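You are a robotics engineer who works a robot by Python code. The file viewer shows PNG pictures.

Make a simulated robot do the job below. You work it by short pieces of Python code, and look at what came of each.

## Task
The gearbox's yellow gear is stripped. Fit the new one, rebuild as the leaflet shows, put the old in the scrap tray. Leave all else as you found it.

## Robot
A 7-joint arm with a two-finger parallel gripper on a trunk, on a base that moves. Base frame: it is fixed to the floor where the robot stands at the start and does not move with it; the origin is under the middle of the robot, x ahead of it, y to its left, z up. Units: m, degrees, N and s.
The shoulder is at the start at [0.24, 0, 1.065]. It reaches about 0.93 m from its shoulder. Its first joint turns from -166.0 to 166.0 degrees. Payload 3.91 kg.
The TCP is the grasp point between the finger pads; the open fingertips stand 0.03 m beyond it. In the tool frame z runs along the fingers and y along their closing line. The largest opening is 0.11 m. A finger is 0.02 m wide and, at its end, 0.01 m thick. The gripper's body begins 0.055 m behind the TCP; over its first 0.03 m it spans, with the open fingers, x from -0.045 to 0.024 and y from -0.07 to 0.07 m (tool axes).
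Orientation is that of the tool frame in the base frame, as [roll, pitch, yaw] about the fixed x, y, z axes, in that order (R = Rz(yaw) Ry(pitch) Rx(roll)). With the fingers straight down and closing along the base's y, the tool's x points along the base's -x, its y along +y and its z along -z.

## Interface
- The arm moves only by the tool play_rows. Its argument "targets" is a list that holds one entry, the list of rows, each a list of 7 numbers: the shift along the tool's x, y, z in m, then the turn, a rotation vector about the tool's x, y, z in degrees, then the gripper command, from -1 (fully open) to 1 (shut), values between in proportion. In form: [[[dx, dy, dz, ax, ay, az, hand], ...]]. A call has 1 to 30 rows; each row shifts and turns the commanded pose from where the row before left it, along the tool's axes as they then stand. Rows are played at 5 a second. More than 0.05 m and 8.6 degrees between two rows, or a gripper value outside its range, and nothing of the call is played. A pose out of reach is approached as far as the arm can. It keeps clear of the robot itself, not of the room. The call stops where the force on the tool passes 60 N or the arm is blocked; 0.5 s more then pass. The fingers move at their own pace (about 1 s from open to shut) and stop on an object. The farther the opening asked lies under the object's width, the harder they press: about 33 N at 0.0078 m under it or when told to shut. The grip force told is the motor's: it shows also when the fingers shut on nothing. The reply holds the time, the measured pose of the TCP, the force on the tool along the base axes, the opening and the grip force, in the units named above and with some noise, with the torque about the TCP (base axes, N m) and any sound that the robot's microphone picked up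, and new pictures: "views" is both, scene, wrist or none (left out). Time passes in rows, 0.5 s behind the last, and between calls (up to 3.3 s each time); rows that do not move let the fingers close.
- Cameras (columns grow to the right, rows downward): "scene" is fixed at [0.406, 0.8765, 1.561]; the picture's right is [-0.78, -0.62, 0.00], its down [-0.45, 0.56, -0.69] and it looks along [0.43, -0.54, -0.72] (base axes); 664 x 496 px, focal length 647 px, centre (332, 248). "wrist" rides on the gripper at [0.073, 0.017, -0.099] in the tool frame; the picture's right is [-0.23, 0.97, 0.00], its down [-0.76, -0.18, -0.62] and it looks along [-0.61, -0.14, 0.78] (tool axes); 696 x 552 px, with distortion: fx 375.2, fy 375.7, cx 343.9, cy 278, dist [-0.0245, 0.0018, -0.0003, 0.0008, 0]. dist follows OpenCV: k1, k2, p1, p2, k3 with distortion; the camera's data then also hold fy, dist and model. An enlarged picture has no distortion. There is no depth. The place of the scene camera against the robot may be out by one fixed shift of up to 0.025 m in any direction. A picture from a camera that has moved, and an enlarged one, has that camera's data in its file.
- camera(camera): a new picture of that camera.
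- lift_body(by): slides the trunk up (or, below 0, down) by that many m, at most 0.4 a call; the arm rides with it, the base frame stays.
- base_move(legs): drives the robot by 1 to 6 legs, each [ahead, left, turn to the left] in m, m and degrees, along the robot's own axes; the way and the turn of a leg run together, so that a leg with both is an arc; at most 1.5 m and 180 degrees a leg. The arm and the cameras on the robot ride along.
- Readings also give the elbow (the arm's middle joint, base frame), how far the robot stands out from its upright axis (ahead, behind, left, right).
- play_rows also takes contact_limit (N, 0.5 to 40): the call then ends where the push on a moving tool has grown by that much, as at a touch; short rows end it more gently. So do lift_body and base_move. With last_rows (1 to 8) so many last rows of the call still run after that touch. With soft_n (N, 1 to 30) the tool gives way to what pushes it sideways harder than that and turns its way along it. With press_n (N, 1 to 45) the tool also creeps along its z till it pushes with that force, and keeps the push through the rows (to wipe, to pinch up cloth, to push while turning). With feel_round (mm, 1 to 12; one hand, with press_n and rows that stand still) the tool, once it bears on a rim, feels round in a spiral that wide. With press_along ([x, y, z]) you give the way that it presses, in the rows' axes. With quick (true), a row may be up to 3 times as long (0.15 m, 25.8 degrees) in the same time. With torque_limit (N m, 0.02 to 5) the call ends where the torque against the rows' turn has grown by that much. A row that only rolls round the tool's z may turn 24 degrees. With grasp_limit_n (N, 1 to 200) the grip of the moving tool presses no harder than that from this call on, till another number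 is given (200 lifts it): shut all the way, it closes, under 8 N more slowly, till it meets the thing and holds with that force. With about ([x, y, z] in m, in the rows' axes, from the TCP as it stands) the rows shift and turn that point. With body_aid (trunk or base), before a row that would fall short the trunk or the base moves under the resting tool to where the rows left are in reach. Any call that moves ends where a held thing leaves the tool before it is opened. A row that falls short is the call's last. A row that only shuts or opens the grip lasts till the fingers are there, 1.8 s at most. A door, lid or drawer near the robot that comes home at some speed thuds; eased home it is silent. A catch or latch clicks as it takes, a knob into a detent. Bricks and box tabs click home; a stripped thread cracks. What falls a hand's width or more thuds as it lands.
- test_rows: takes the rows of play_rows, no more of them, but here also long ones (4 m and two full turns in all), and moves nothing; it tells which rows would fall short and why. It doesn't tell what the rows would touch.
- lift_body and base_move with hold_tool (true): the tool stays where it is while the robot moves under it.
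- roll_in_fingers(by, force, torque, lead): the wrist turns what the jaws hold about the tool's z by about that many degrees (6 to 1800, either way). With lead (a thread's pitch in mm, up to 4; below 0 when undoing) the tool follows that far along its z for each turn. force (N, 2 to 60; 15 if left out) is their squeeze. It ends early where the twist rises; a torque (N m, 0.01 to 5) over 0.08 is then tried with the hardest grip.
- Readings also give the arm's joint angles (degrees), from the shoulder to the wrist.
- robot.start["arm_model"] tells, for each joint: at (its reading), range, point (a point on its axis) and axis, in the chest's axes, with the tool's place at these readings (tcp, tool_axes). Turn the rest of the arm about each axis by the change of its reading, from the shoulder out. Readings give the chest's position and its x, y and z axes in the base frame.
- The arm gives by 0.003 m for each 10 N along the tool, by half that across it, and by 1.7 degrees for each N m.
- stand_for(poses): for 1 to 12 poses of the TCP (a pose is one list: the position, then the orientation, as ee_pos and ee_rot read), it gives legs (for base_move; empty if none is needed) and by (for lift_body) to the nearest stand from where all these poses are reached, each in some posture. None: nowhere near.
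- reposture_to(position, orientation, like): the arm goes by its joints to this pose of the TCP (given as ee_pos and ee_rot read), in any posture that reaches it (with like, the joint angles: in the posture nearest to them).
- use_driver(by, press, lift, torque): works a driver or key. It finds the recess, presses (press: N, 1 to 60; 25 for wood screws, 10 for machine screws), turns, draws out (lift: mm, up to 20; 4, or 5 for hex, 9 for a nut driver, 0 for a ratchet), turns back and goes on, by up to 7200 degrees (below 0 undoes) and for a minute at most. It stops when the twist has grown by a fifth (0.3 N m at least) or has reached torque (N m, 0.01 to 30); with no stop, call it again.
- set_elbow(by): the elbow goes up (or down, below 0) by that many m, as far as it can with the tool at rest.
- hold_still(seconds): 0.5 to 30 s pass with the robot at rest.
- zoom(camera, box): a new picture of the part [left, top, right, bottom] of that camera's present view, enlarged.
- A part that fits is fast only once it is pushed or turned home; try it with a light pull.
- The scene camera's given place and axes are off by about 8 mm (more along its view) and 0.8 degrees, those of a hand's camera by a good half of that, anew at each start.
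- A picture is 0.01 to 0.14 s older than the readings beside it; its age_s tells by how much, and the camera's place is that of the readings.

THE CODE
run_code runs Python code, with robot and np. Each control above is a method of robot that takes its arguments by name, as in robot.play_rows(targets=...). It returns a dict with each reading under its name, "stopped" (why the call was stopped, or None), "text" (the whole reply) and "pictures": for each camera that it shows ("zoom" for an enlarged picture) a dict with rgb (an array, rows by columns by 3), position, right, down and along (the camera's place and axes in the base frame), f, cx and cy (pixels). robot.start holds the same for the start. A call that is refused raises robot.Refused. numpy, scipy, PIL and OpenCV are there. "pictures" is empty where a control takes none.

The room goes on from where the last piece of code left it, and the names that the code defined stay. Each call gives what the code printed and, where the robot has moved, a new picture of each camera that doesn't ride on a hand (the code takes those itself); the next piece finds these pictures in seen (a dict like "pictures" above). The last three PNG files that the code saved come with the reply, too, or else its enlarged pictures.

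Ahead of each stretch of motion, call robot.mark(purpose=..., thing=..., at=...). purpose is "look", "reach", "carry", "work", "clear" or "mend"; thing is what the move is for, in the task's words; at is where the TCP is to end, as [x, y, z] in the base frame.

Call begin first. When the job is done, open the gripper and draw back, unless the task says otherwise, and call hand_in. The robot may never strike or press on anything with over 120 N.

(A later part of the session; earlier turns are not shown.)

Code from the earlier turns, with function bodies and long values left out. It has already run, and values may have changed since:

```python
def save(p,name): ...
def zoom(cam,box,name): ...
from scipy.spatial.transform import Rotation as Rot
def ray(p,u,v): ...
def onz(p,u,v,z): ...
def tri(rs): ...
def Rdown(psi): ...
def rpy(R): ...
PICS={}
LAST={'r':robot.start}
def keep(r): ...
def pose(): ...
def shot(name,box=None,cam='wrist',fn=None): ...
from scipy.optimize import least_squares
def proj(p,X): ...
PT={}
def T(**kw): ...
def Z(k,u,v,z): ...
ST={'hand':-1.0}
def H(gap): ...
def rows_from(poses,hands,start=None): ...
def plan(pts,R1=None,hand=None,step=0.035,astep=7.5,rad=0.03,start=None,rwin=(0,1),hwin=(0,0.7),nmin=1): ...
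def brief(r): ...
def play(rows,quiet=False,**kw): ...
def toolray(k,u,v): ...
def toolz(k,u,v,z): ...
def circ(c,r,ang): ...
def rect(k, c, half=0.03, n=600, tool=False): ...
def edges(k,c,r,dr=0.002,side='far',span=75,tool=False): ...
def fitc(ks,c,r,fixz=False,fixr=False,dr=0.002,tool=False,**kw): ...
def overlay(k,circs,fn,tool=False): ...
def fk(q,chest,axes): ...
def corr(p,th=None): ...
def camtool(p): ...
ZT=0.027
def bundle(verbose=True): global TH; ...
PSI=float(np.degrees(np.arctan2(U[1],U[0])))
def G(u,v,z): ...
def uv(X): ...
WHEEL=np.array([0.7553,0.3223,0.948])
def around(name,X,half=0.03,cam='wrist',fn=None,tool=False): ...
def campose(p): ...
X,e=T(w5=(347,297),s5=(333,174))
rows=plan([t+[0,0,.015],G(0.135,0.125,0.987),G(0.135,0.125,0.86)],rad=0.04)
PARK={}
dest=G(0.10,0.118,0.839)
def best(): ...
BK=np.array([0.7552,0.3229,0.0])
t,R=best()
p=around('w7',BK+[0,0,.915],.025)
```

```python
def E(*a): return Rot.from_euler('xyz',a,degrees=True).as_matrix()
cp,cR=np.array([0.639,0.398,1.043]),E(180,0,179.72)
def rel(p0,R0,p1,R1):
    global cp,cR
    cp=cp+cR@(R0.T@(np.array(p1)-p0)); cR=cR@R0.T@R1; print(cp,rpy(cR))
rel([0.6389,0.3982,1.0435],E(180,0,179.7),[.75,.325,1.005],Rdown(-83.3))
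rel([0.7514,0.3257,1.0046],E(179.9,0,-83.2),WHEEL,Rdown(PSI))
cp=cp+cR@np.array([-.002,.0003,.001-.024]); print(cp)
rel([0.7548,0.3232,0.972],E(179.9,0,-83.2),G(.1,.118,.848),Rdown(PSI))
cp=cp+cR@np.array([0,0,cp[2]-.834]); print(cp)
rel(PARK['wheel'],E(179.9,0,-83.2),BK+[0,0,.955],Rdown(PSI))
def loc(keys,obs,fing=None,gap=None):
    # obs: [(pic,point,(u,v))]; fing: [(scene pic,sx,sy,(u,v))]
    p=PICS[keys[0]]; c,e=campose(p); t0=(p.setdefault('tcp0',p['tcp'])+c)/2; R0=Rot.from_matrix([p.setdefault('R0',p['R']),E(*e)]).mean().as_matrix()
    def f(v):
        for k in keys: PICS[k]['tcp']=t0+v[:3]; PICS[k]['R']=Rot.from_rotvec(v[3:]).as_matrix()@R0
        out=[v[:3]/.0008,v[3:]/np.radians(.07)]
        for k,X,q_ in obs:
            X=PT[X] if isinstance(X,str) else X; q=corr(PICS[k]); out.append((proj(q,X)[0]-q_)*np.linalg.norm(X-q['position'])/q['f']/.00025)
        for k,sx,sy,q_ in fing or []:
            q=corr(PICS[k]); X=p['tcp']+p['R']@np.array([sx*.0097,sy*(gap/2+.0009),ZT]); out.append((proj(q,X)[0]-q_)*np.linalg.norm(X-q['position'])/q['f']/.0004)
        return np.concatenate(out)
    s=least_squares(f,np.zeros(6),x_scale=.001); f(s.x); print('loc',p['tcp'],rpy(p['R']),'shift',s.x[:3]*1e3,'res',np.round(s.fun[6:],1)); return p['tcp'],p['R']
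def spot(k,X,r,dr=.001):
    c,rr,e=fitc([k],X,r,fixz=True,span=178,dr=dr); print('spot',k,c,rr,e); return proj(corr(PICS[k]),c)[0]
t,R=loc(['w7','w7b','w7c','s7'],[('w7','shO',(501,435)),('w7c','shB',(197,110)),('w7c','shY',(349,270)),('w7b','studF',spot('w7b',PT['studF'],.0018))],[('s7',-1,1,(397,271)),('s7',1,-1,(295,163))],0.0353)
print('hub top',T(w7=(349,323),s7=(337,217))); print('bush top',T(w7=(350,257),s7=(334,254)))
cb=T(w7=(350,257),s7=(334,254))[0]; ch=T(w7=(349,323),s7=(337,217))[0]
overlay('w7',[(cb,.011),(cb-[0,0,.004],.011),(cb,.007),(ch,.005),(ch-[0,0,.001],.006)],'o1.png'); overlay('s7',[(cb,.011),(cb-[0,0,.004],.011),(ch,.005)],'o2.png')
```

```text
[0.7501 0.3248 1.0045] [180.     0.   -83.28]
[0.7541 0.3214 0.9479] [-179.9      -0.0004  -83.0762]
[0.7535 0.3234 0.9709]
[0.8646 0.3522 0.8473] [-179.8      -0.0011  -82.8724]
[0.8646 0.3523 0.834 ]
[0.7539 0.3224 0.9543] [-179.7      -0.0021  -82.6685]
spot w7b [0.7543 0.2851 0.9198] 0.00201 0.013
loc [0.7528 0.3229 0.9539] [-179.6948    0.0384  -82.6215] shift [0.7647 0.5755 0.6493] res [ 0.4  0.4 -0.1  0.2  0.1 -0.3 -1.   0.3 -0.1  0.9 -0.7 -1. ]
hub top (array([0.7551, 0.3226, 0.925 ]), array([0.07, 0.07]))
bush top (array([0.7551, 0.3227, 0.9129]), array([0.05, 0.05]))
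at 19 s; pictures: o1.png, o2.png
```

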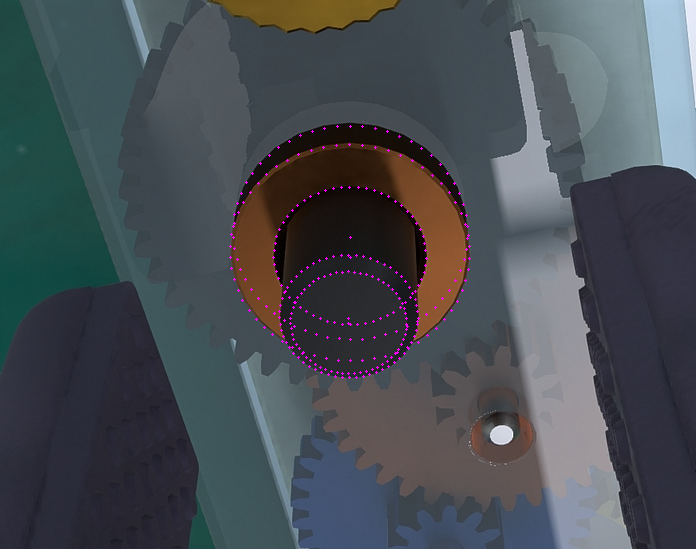

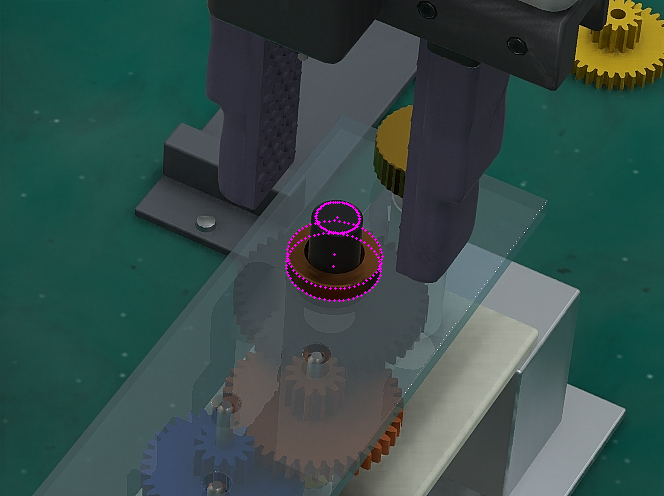

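```python
PT['hub']=ch; PT['bush']=cb
CMD={'p':cp+[.0003,0,.0003],'R':cR}
def cmd(): return CMD['p'].copy(),CMD['R'].copy()
import re
def play(rows,quiet=False,**kw):
    for i in range(0,len(rows),30):
        part=[[float(x) for x in w] for w in rows[i:i+30]]
        r=keep(robot.play_rows(targets=[part],**kw)); n=len(part)
        if r['stopped']:
            m=re.search(r'row (\d+)',r['stopped']); n=int(m.group(1)) if m else n
        d=None
        for w in part[:n]:
            s=CMD['R']@np.array(w[:3]); CMD['p']=CMD['p']+s; CMD['R']=CMD['R']@Rot.from_rotvec(w[3:6],degrees=True).as_matrix(); ST['hand']=w[6]
            if np.linalg.norm(s)>1e-6: d=s/np.linalg.norm(s)
        if r['stopped']:
            if d is not None: CMD['p']=CMD['p']+d*((best()[0]-CMD['p'])@d)
            break
    if not quiet or r['stopped']: brief(r)
    return r
def brief(r):
    skip=('text','pictures','elbow','stands out','chest axes','chest position','robot x, y, heading','trunk travel left (down, up)')
    print({k:v for k,v in r.items() if k not in skip and not k.startswith('stopped in')},'| best-cmd mm',np.round((best()[0]-CMD['p'])*1e3,1))
def go(pts,R1=None,gap=None,quiet=False,kw={},**k):
    return play(plan(pts,R1=R1,hand=None if gap is None else H(gap),start=cmd(),**k),quiet=quiet,**kw)
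def down(dist,step=.002,lim=3,**kw):
    n=int(np.ceil(abs(dist)/step-1e-6)); return play([[0,0,dist/n,0,0,0,ST['hand']]]*n,contact_limit=lim,**kw)
go([[0.7554,0.3227,0.942]],gap=0.032,step=.01,quiet=True)
down(.0055,.0015,2.5)
p=around('w8',BK+[0,0,.912],.025); around('s8',BK+[0,0,.915],.03,'scene');
print(fitc(['w8'],[0,0,.0236],.011,tool=True,fixr=True,side='near',span=110,dr=.001))
```

```text
{'stopped': None, 'time': 21.2, 'ee_pos': [0.7539, 0.3236, 0.937], 'ee_rot': [-179.8, 0.1, -83.1], 'force': [0.6, -0.2, -1.1], 'ft_torque': [0.02, 0.0, 0.0], 'finger_gap': 0.0321, 'grip_force': 0.0, 'joint angles': [-99.4, 105.2, 82.4, 133.5, 74.0, 84.8, 48.4], "joints allow a turn about the tool's z of": [120.0, -50.0]} | best-cmd mm [-1.6  0.8 -0.2]
(array([-0.0006, -0.0008,  0.0265]), 0.011, 0.045)
at 21 s; pictures: scene, w8.png, s8.png
```

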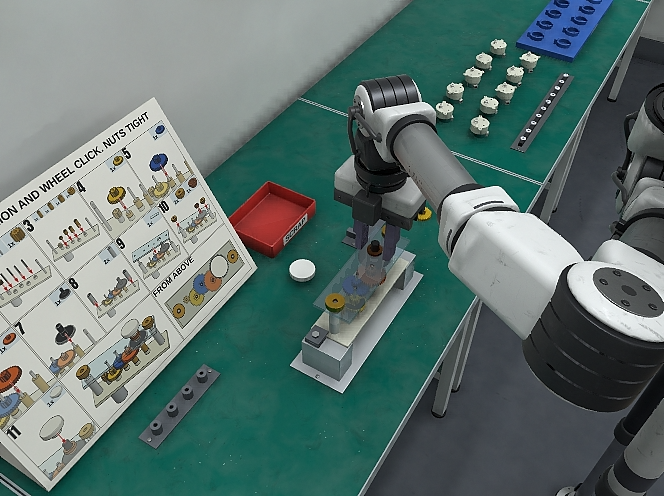

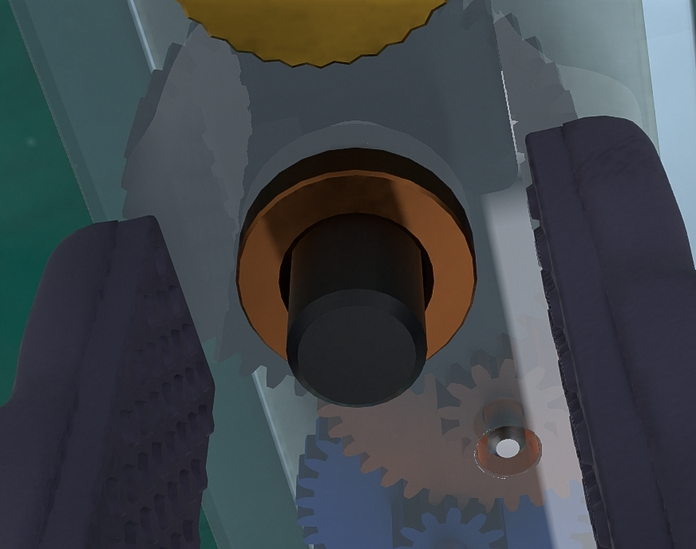

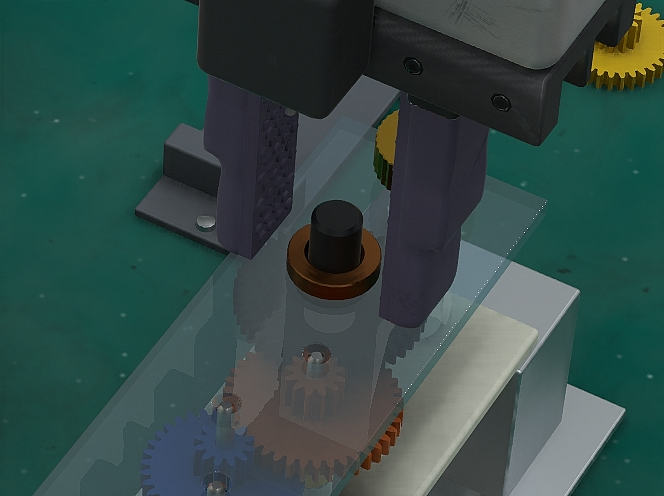

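```python
around('w8b',PT['studF'],.025,fn=False)
t,R=loc(['w8','w8b','s8'],[('w8','shO',(507.5,448)),('w8','hub',(356,357)),('w8b','studF',spot('w8b',PT['studF'],.002))],[('s8',-1,1,(380,316)),('s8',1,-1,(293,208)),('s8',-1,-1,(252,258))],0.0321)
print(R.T@(PT['bush']-t))
```

```text
spot w8b [0.7538 0.2864 0.9198] 0.00199 0.012
loc [0.7545 0.3226 0.9377] [-179.7606    0.0094  -83.1069] shift [ 0.7341 -0.8312  1.419 ] res [ 0.2  0.3  0.1 -0.7 -0.8  0.9 -0.1 -0.4 -0.7  0.6 -0.4  0.7]
[ 0.     -0.0005  0.0248]
at 21 s; pictures: 103_zoom.png
```

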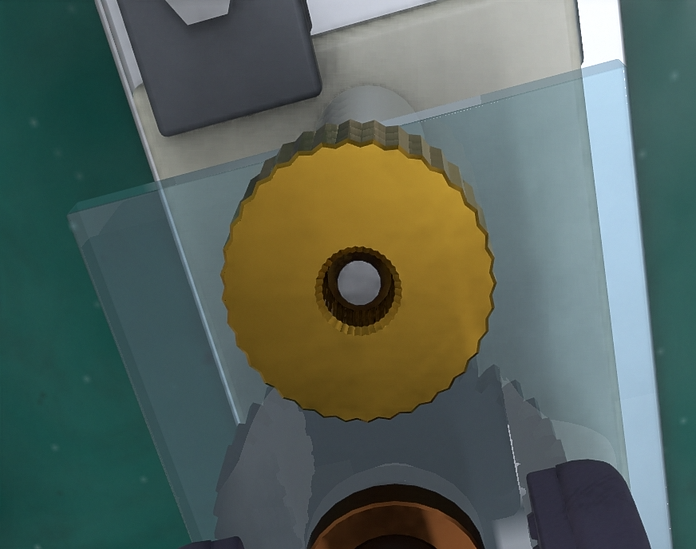

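```python
r=play([[0,-.0005,.0013,0,0,0,H(0.028)]],contact_limit=2.5)
r=play([[0,0,0,0,0,0,1.0]],grasp_limit_n=15)
p=around('w9',[0,0,.024],.025,tool=True); print(fitc(['w9'],[0,0,.0236],.011,tool=True,fixr=True,side='near',span=110,dr=.001))
if 0.017<r['finger_gap']<0.024:
    robot.mark(purpose='carry',thing='brown bush',at=list(G(0.15,0.118,0.838)))
    r=play([[0,0,-d,0,0,0,1.0] for d in (.003,.005,.005,.005,.005,.005,.005)],contact_limit=10)
    p=around('w10',[0,0,.024],.025,tool=True); around('s10',BK+[0,0,.925],.03,'scene'); print(fitc(['w10'],[0,0,.0236],.011,tool=True,fixr=True,side='near',span=110,dr=.001))
```

```text
{'stopped': None, 'time': 22.0, 'ee_pos': [0.7566, 0.3231, 0.9366], 'ee_rot': [-179.8, 0.0, -83.1], 'force': [0.3, 0.1, -0.2], 'ft_torque': [0.0, 0.05, -0.02], 'finger_gap': 0.0284, 'grip_force': 0.2, 'joint angles': [-99.2, 105.1, 82.6, 133.3, 74.2, 84.8, 48.5], "joints allow a turn about the tool's z of": [120.0, -50.0]} | best-cmd mm [0.  0.1 0.5]
{'stopped': None, 'time': 23.2, 'ee_pos': [0.7565, 0.3231, 0.9366], 'ee_rot': [-179.8, 0.0, -83.1], 'force': [0.3, 0.3, -0.1], 'mean force': [-0.05, -0.11, 0.32], 'ft_torque': [-0.03, 0.02, 0.01], 'finger_gap': 0.0212, 'grip_force': 12.7, 'joint angles': [-99.2, 105.1, 82.6, 133.3, 74.2, 84.8, 48.5], "joints allow a turn about the tool's z of": [120.0, -50.0]} | best-cmd mm [-0.1  0.1  0.5]
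(array([-0.0014, -0.0006,  0.0268]), 0.011, 0.086)
{'stopped': None, 'time': 25.0, 'ee_pos': [0.7566, 0.3219, 0.9689], 'ee_rot': [-179.8, 0.0, -83.1], 'force': [-0.4, -0.1, -0.6], 'ft_torque': [-0.04, 0.01, 0.02], 'finger_gap': 0.0212, 'grip_force': 13.3, 'joint angles': [-99.4, 106.9, 77.9, 131.6, 69.6, 87.4, 49.3], "joints allow a turn about the tool's z of": [130.0, -30.0]} | best-cmd mm [ 0.1 -0.5 -0.3]
(array([-0.0015, -0.0007,  0.0269]), 0.011, 0.137)
at 25 s; pictures: scene, w9.png, w10.png, s10.png
```

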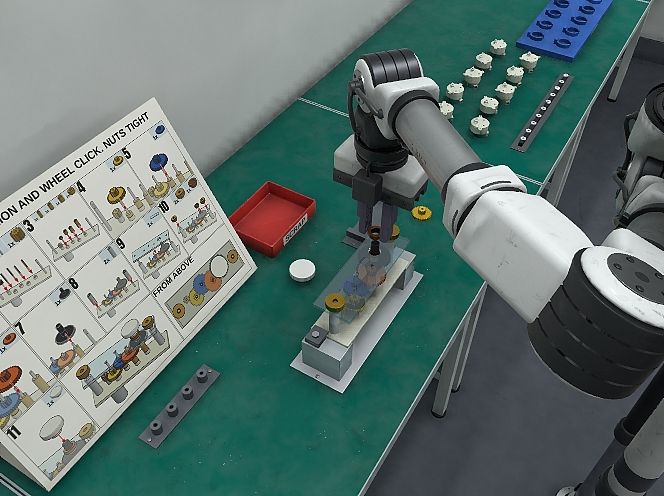

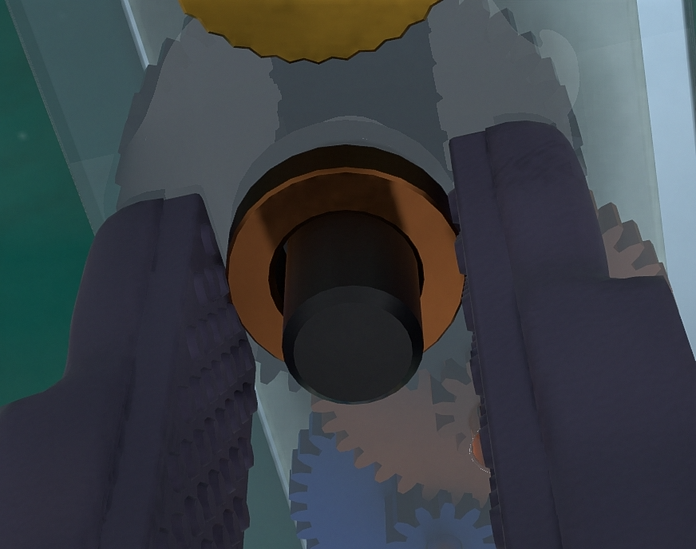

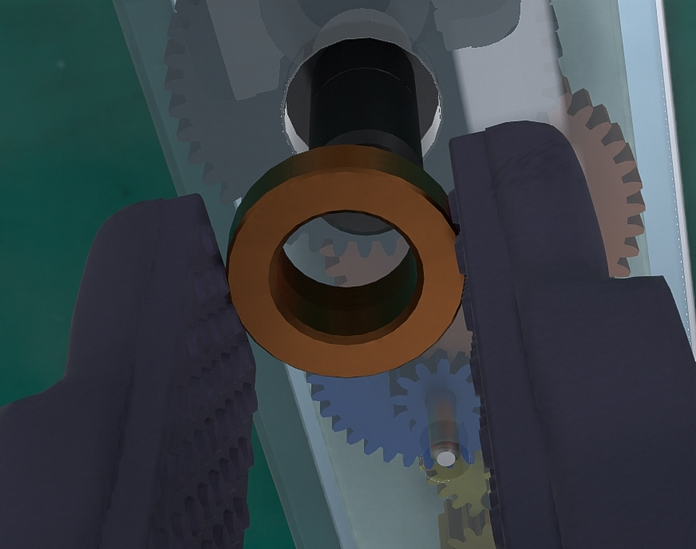

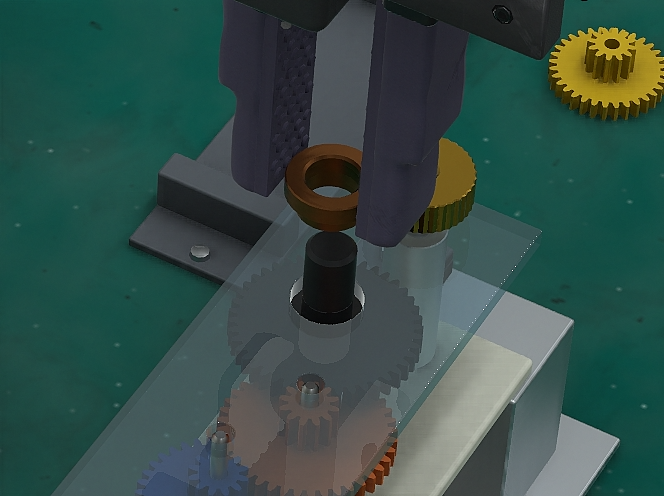

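```python
t,R=cmd()
go([t+[0,0,.005],G(0.15,0.118,0.974),G(0.15,0.118,0.845)],rad=0.05,quiet=True)
r=down(.012,.002,2.5)
around('w11',[0,0,.024],.025,tool=True); around('s11',G(0.15,0.118,0.815),.03,'scene');
```

```text
{'stopped': "stopped in row 6: the force on the tool changed by as much as was asked; the commanded pose now lies on the row's line, as far along as the tool got", 'time': 29.2, 'ee_pos': [0.872, 0.3012, 0.8347], 'ee_rot': [-179.8, 0.0, -83.1], 'force': [0.3, -0.3, 0.4], 'ft_torque': [-0.01, -0.01, 0.0], 'finger_gap': 0.0212, 'grip_force': 13.2, 'joint angles': [-77.4, 99.1, 99.6, 116.5, 86.1, 77.3, 44.9], "joints allow a turn about the tool's z of": [120.0, -220.0]} | best-cmd mm [-0.1 -0.7  0. ]
at 29 s; pictures: scene, w11.png, s11.png
```

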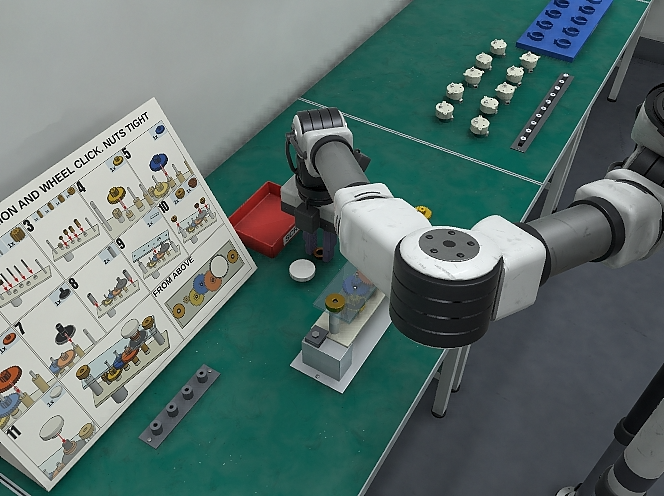

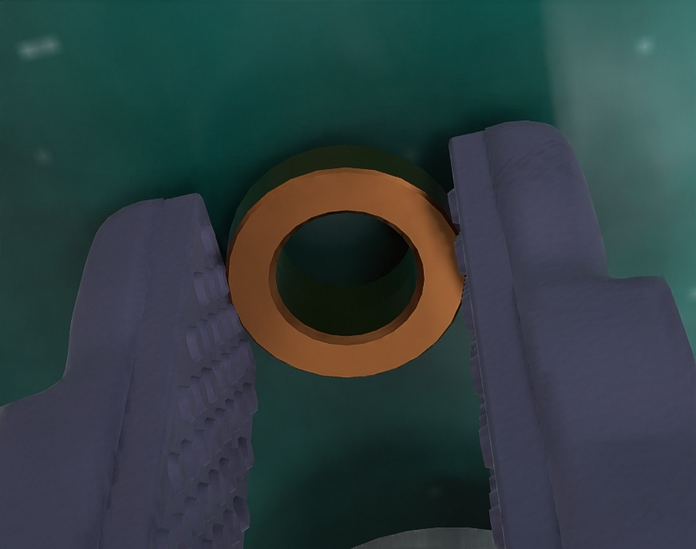

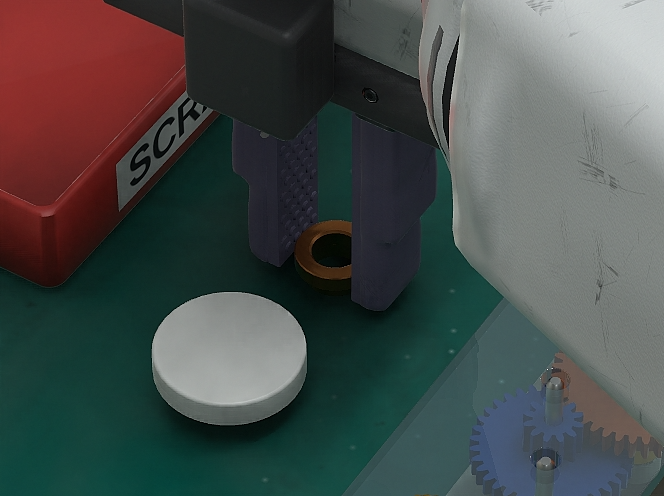

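```python
PARK['bush']=cmd()[0]
robot.mark(purpose='clear',thing='brown bush',at=list(G(0.15,0.118,0.975)))
r=play([[0,0,0,0,0,0,H(0.036)]],quiet=True); around('wpark_bush',[0,0,.024],.025,tool=True,fn=False)
NF=np.r_[PT['studF'][:2],0]; NN=np.r_[PT['studN'][:2],0]
robot.mark(purpose='reach',thing='far nut',at=list(NF+[0,0,.939]))
t,R=cmd()
go([np.r_[t[:2],0.98],NF+[0,0,.98],NF+[0,0,.9395]],rad=0.03)
p=around('w12',PT['studF'],.025); around('s12',PT['studF'],.03,'scene'); around('w12b',PT['shO'],.03)
c,rr,e=fitc(['w12'],[0,0,.016],.012,tool=True,fixz=True,span=70); print(c,rr,e)
```

```text
{'stopped': None, 'time': 32.6, 'ee_pos': [0.7558, 0.2845, 0.9396], 'ee_rot': [-179.8, 0.0, -83.3], 'force': [0.1, 0.0, 0.2], 'ft_torque': [-0.02, 0.02, -0.02], 'finger_gap': 0.0363, 'grip_force': 0.1, 'joint angles': [-95.4, 106.6, 81.3, 136.1, 72.5, 83.9, 41.9], "joints allow a turn about the tool's z of": [130.0, -40.0]} | best-cmd mm [ 0.9 -1.1  0.2]
[0.001  0.0016 0.016 ] 0.01196 0.088
at 33 s; pictures: scene, w12.png, s12.png, w12b.png
```

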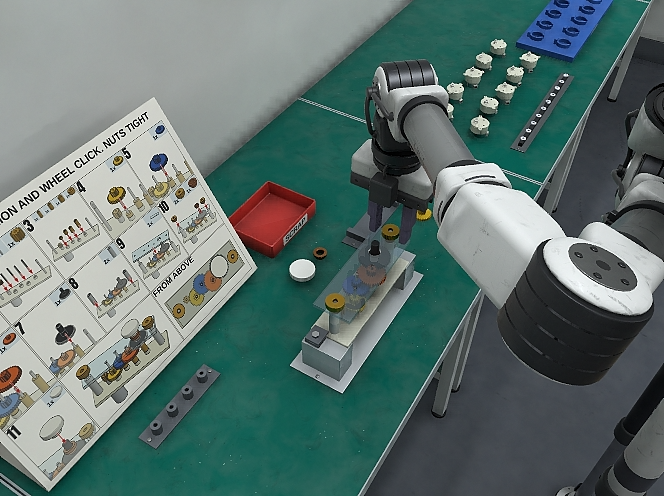

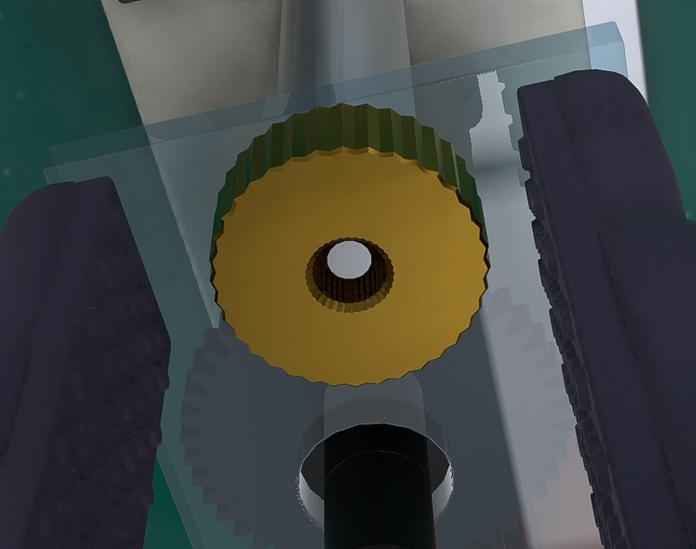

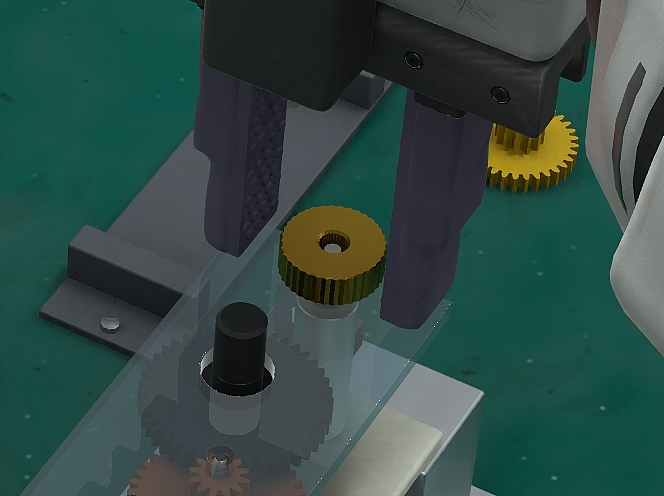

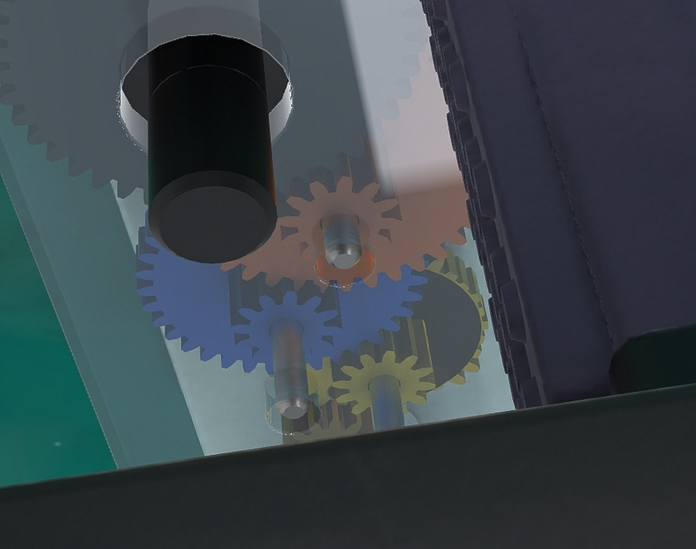

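```python
t,R=loc(['w12','w12b','s12'],[('w12','studF',(349.5,259.5)),('w12b','hub',(211.5,224)),('w12b','shO',(344,261)),('w12b','shB',(293,412))],[('s12',-1,1,(380,316)),('s12',1,-1,(279,207)),('s12',-1,-1,(238,256))],0.0363)
print(R.T@(PT['studF']-t))
cn=T(w12=(350,275),s12=(334,241),s_a=(481,79),w1a=(191,440))[0]; print(cn)
overlay('w12',[(cn,.012),(cn-[0,0,.009],.012),(np.r_[PT['hub'][:2],.9088],.009),(np.r_[PT['hub'][:2],.9048],.009)],'o1.png')
overlay('s12',[(cn,.012),(cn-[0,0,.009],.012),(np.r_[cn[:2],.9048],.007)],'o2.png')
```

```text
loc [0.7558 0.2848 0.9411] [-179.8262   -0.0277  -83.2059] shift [0.2208 0.1421 1.3901] res [-0.7  1.3 -0.1 -0.8  0.6  0.2  0.7 -0.5  0.9  0.3 -0.9  0.9  0.4  0.1]
[-0.0011  0.001   0.0213]
[0.7546 0.2856 0.9221]
at 33 s; pictures: o1.png, o2.png
```

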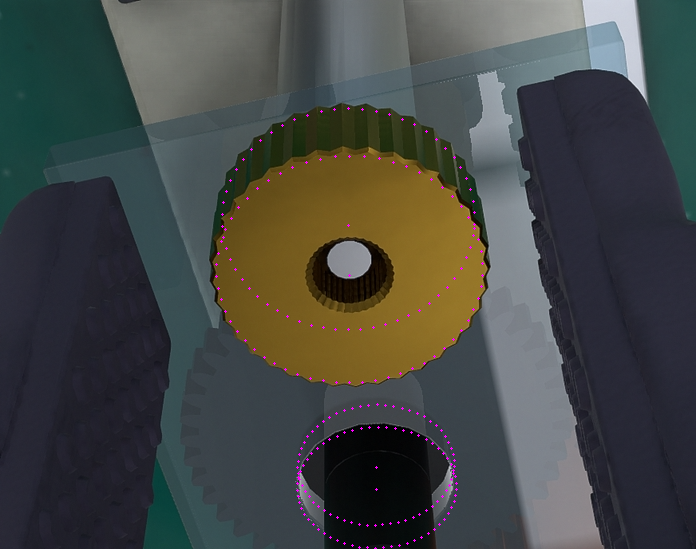

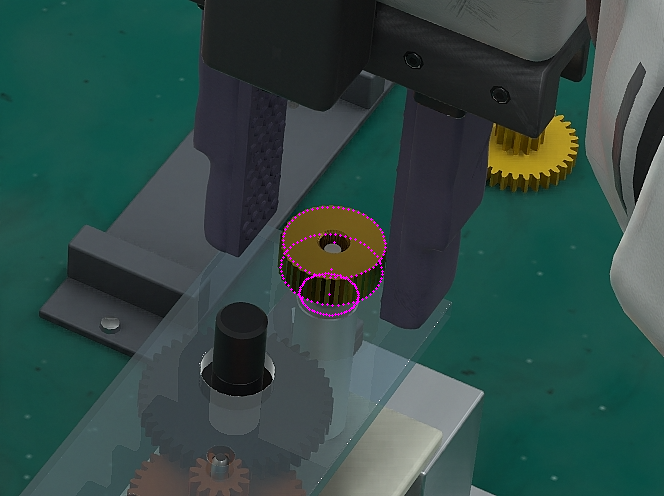

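```python
r=play([[-0.0011,0.001,0.0025,0,0,0,H(0.032)]],grasp_limit_n=200)
robot.mark(purpose='work',thing='far nut',at=list(NF+[0,0,.945]))
r=keep(robot.roll_in_fingers(by=-360,force=20,torque=0.8,lead=-1.0)); print(r['text'])
p=around('w13',PT['studF'],.025); around('s13',PT['studF'],.03,'scene');
```

```text
{'stopped': None, 'time': 33.4, 'ee_pos': [0.7544, 0.285, 0.9365], 'ee_rot': [-179.8, 0.0, -83.1], 'force': [0.0, 0.2, 0.1], 'ft_torque': [-0.01, -0.01, -0.02], 'finger_gap': 0.0323, 'grip_force': 0.0, 'joint angles': [-95.7, 106.4, 81.7, 136.4, 72.9, 83.7, 41.9], "joints allow a turn about the tool's z of": [130.0, -40.0]} | best-cmd mm [ 0.3 -0.9 -0.1]
time: 61.4
ee_pos: [0.7536, 0.2858, 0.9412]
ee_rot: [-179.1, -0.3, -82.8]
force: [0.1, 0.2, 0.3]
mean force: [-0.36, -0.02, -2.29]
ft_torque: [0.0, 0.0, 0.0]
finger_gap: 0.038
grip_force: 0.1
joint angles: [-95.7, 103.5, 80.0, 136.6, 74.0, 86.1, 40.8]
elbow: [0.4603, 0.5051, 1.1544]
trunk travel left (down, up): [-0.58, 0.103]
robot x, y, heading: [0.2207, 0.151, -0.3]
stands out: [0.593, 0.34, 0.426, 0.34]
chest position: [0.3589, 0.1521, 1.0645]
chest axes: [[1.0, -0.0049, 0.0], [0.0049, 1.0, 0.0], [0.0, 0.0, 1.0]]
fingers rolled: -360.0
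strokes: 5
at 61 s; pictures: scene, w13.png, s13.png
```

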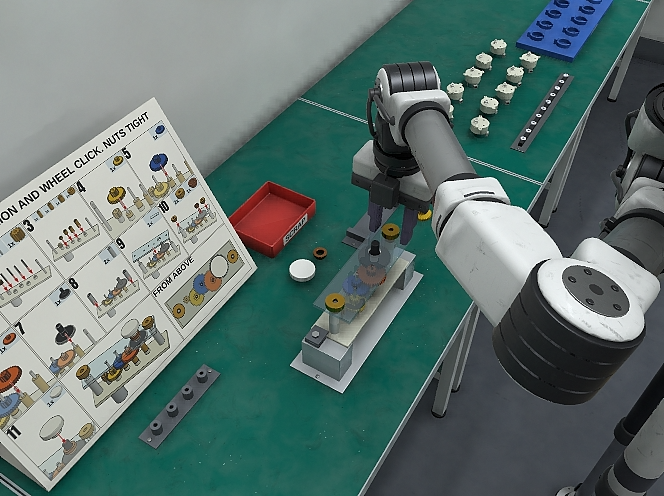

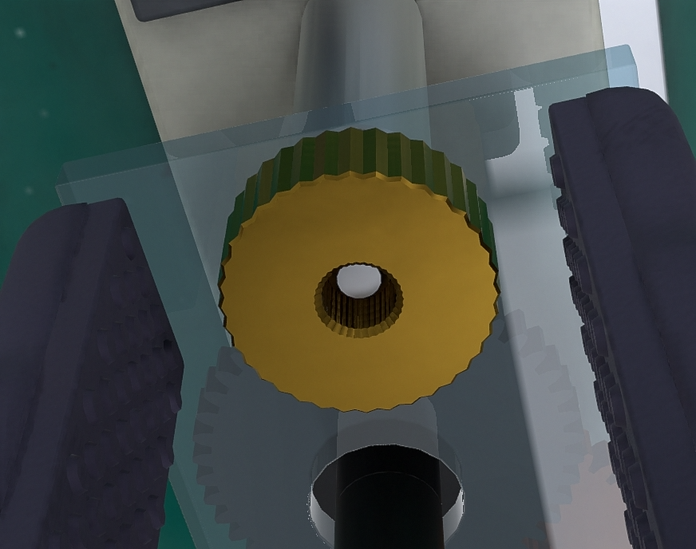

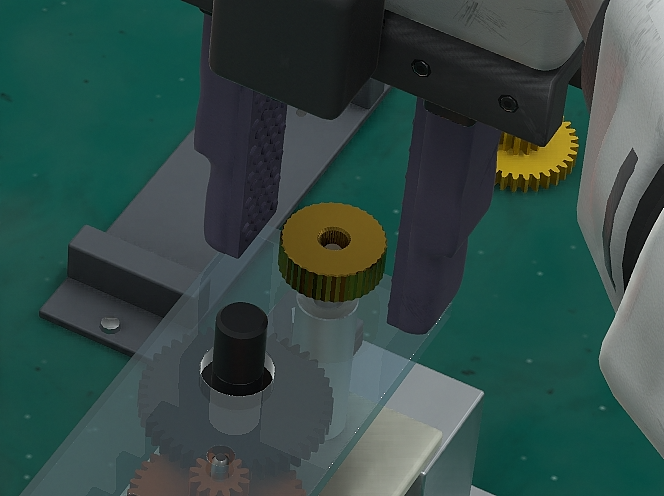

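```python
def resync():
    t,R=pose(); p=shot('tmp',fn=False); c,e=campose(p); CMD['p']=(t+c)/2; CMD['R']=Rot.from_matrix([R,E(*e)]).mean().as_matrix()
    r=LAST['r']; ST['hand']=1.0 if r['grip_force']>3 else H(r['finger_gap'])
resync(); print(CMD['p'], rpy(CMD['R']))
print(toolz('w13',359,280,CMD['p'][2]+.0013-PT['studF'][2]))
print(fitc(['s12'],cn,.012,fixz=True,dr=.001),fitc(['s13'],cn+[0,0,.001],.012,fixz=True,dr=.001))
```

```text
[0.7542 0.2854 0.9403] [-179.1364   -0.3553  -82.824 ]
[-0.0009  0.0001  0.0219]
(array([0.755 , 0.2854, 0.9221]), 0.01214, 0.102) (array([0.7549, 0.2855, 0.9231]), 0.01216, 0.079)
at 61 s; pictures: none, as the robot has not moved
```

```python
t,R=cmd(); s=t+R@np.array([-0.0009,0.0001,0.0219]); print(s)
go([s+[0,0,.0195]],gap=.033)
r=keep(robot.roll_in_fingers(by=-1800,force=15,lead=-1.0)); print(r['text']); resync()
p=around('w14',PT['studF'],.025); around('s14',PT['studF'],.03,'scene');
```

```text
[0.7543 0.2861 0.9184]
{'stopped': None, 'time': 62.1, 'ee_pos': [0.7537, 0.2858, 0.9382], 'ee_rot': [-179.8, -0.2, -82.9], 'force': [-0.6, 0.6, -0.4], 'ft_torque': [-0.03, 0.0, 0.01], 'finger_gap': 0.0331, 'grip_force': 0.1, 'joint angles': [-95.3, 103.5, 80.6, 136.3, 74.0, 86.4, 40.9], "joints allow a turn about the tool's z of": [130.0, -70.0]} | best-cmd mm [-1.  -0.4 -0.4]
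time: 124.5
ee_pos: [0.7549, 0.2854, 0.9419]
ee_rot: [-179.7, -0.6, -32.3]
force: [1.1, 0.3, -0.1]
mean force: [-0.33, 0.46, -1.67]
ft_torque: [0.03, -0.04, -0.02]
finger_gap: 0.0381
grip_force: 0.0
joint angles: [-94.6, 99.3, 78.6, 136.6, 75.9, 90.4, -11.1]
elbow: [0.4632, 0.5086, 1.1322]
trunk travel left (down, up): [-0.582, 0.101]
robot x, y, heading: [0.2207, 0.151, -0.3]
stands out: [0.611, 0.34, 0.429, 0.34]
chest position: [0.3585, 0.1524, 1.066]
chest axes: [[1.0, -0.0049, 0.0], [0.0049, 1.0, 0.0], [0.0, 0.0, 1.0]]
fingers rolled: -951.0
strokes: 11
at 125 s; pictures: scene, w14.png, s14.png
```

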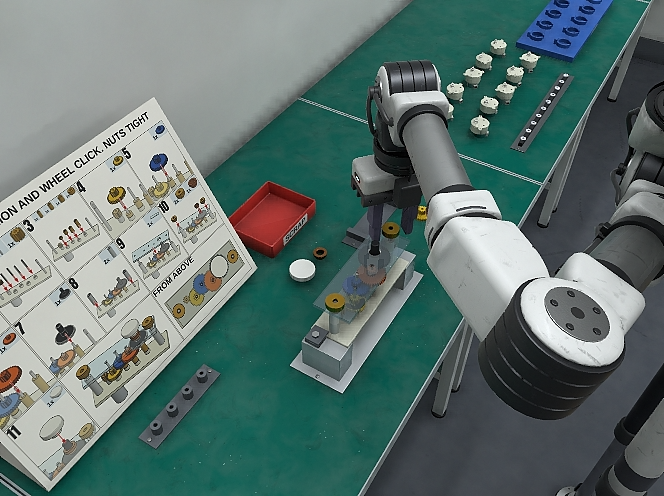

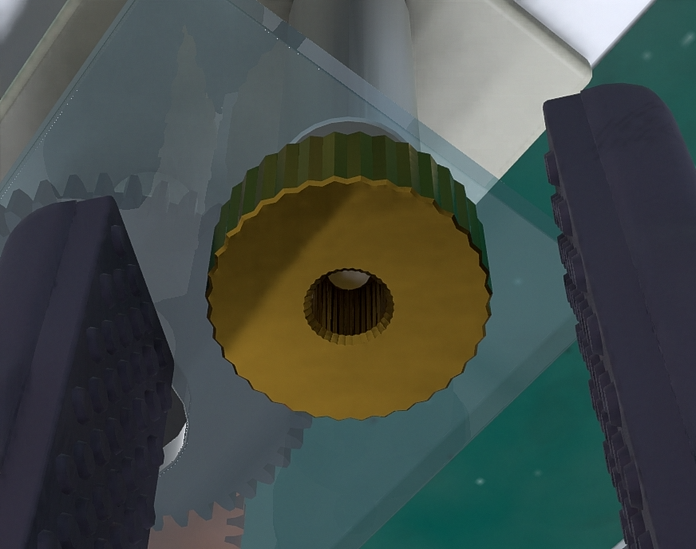

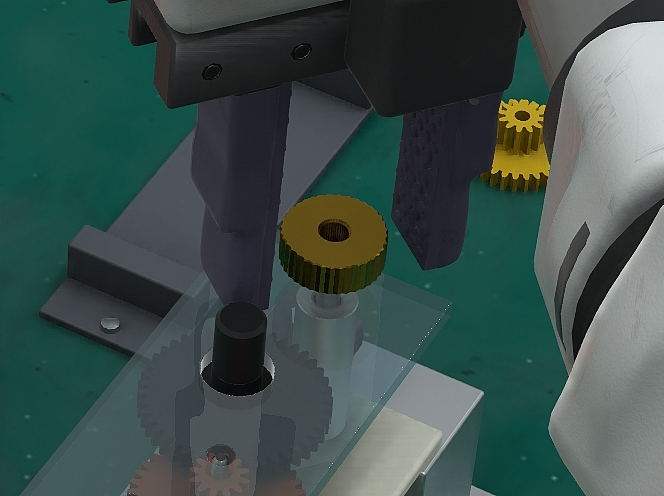

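```python
print(fitc(['s14'],cn+[0,0,.0036],.012,fixz=True,dr=.001))
shot('w14f',fn=False)
t,R=cmd()
go([np.r_[s[:2],t[2]-.0005]],gap=.034,astep=8.5,quiet=True)
r=keep(robot.roll_in_fingers(by=-900,force=15,lead=-1.0)); print(r['text']); resync()
p=around('w15',PT['studF'],.025); around('s15',PT['studF'],.03,'scene');
```

```text
(array([0.7549, 0.2856, 0.9257]), 0.01232, 0.085)
time: 142.2
ee_pos: [0.7529, 0.2855, 0.9448]
ee_rot: [180.0, 0.0, 47.2]
force: [-0.2, 1.1, -0.5]
ft_torque: [-0.01, 0.0, -0.01]
finger_gap: 0.0238
grip_force: 13.1
joint angles: [-93.0, 94.1, 76.2, 136.0, 77.1, 96.6, -91.6]
elbow: [0.4773, 0.511, 1.1012]
trunk travel left (down, up): [-0.583, 0.1]
robot x, y, heading: [0.2207, 0.151, -0.3]
stands out: [0.623, 0.34, 0.43, 0.34]
chest position: [0.3593, 0.1524, 1.0663]
chest axes: [[1.0, -0.0049, 0.0], [0.0049, 1.0, 0.0], [0.0, 0.0, 1.0]]
fingers rolled: -310.0
strokes: 3
stopped: it has come off its thread and is still held
at 142 s; pictures: scene, w15.png, s15.png
```

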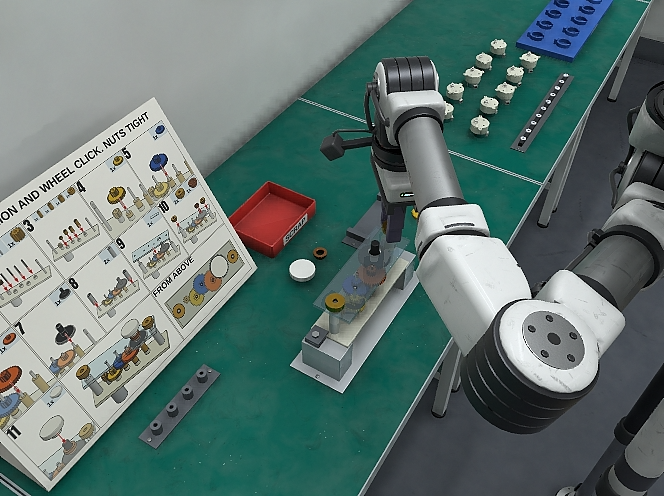

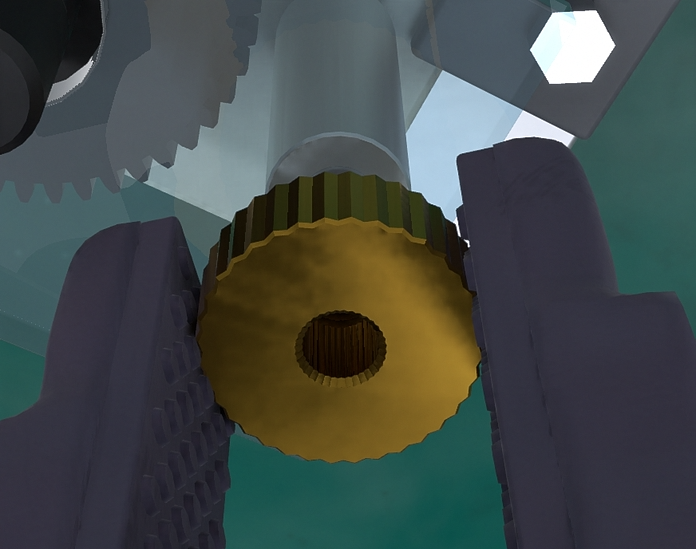

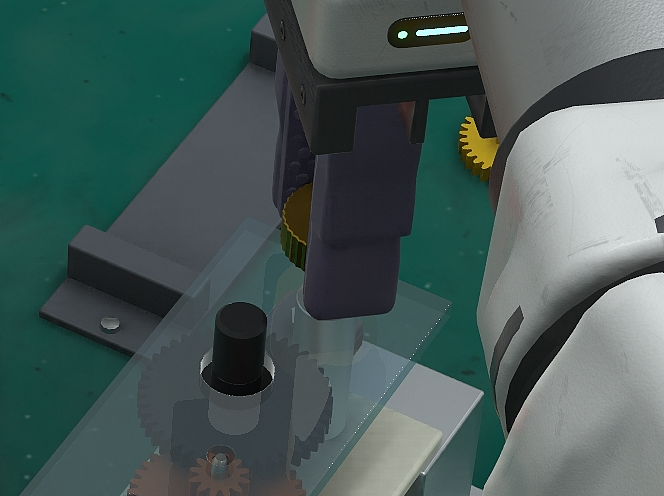

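```python
shot('w15f'); around('w15b',(PT['hub']+PT['shO'])/2,.035)
print(fitc(['w15'],[0,0,.018],.0122,tool=True,fixr=True,span=70))
print(fitc(['w15'],[0,0,.018],.004,tool=True,fixz=True,span=178,dr=.001))
t,R=cmd()
rows=plan([t+[0,0,.03],G(0.245,0,0.975),G(0.245,0,0.84)],start=cmd(),rad=.03,rwin=(.08,.8),astep=8.5); print(len(rows),robot.test_rows(targets=[rows[:30]])['text'])
```

```text
(array([-0.0003, -0.0001,  0.0153]), 0.0122, 0.076)
(array([-0.0007, -0.0003,  0.018 ]), 0.00409, 0.192)
28 every row is in reach
at 142 s; pictures: scene, w15f.png, w15b.png
```

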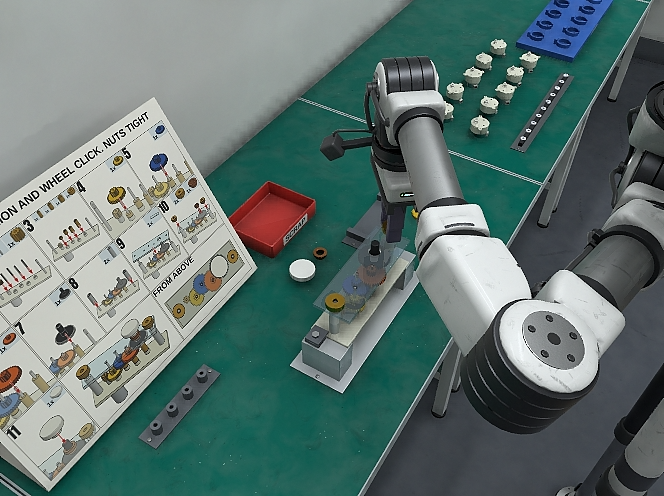

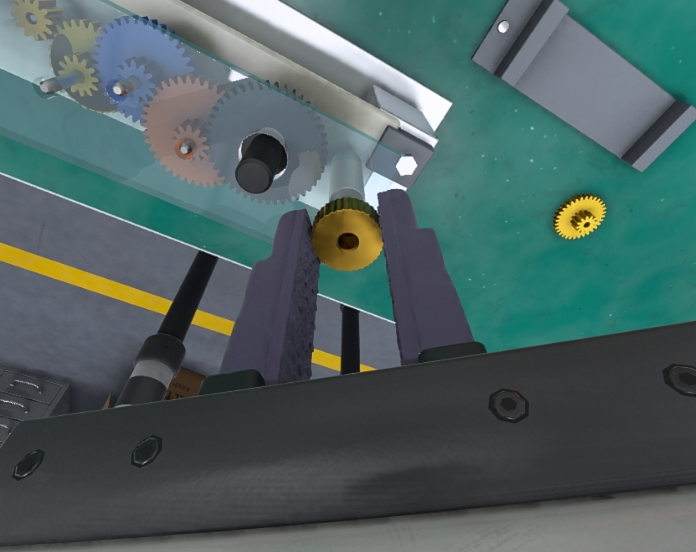

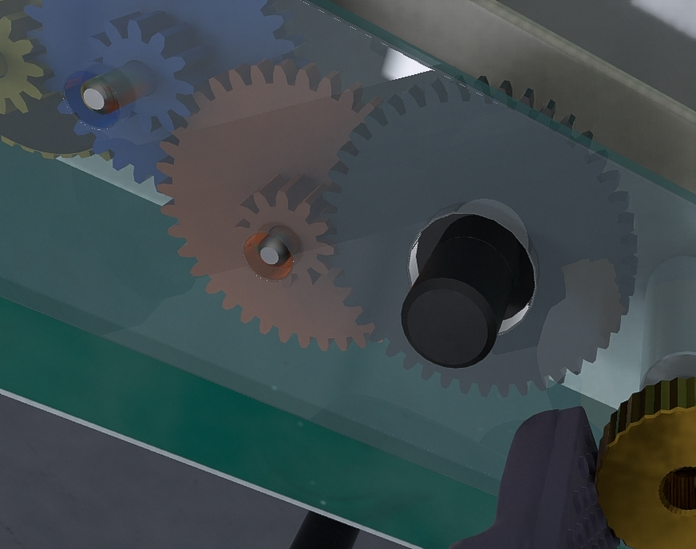

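```python
shot('w15c',[440,0,590,119]); shot('w15d',[520,90,696,245]); shot('w15e',[0,0,150,119]);
```

```text
at 142 s; pictures: w15c.png, w15d.png, w15e.png
```

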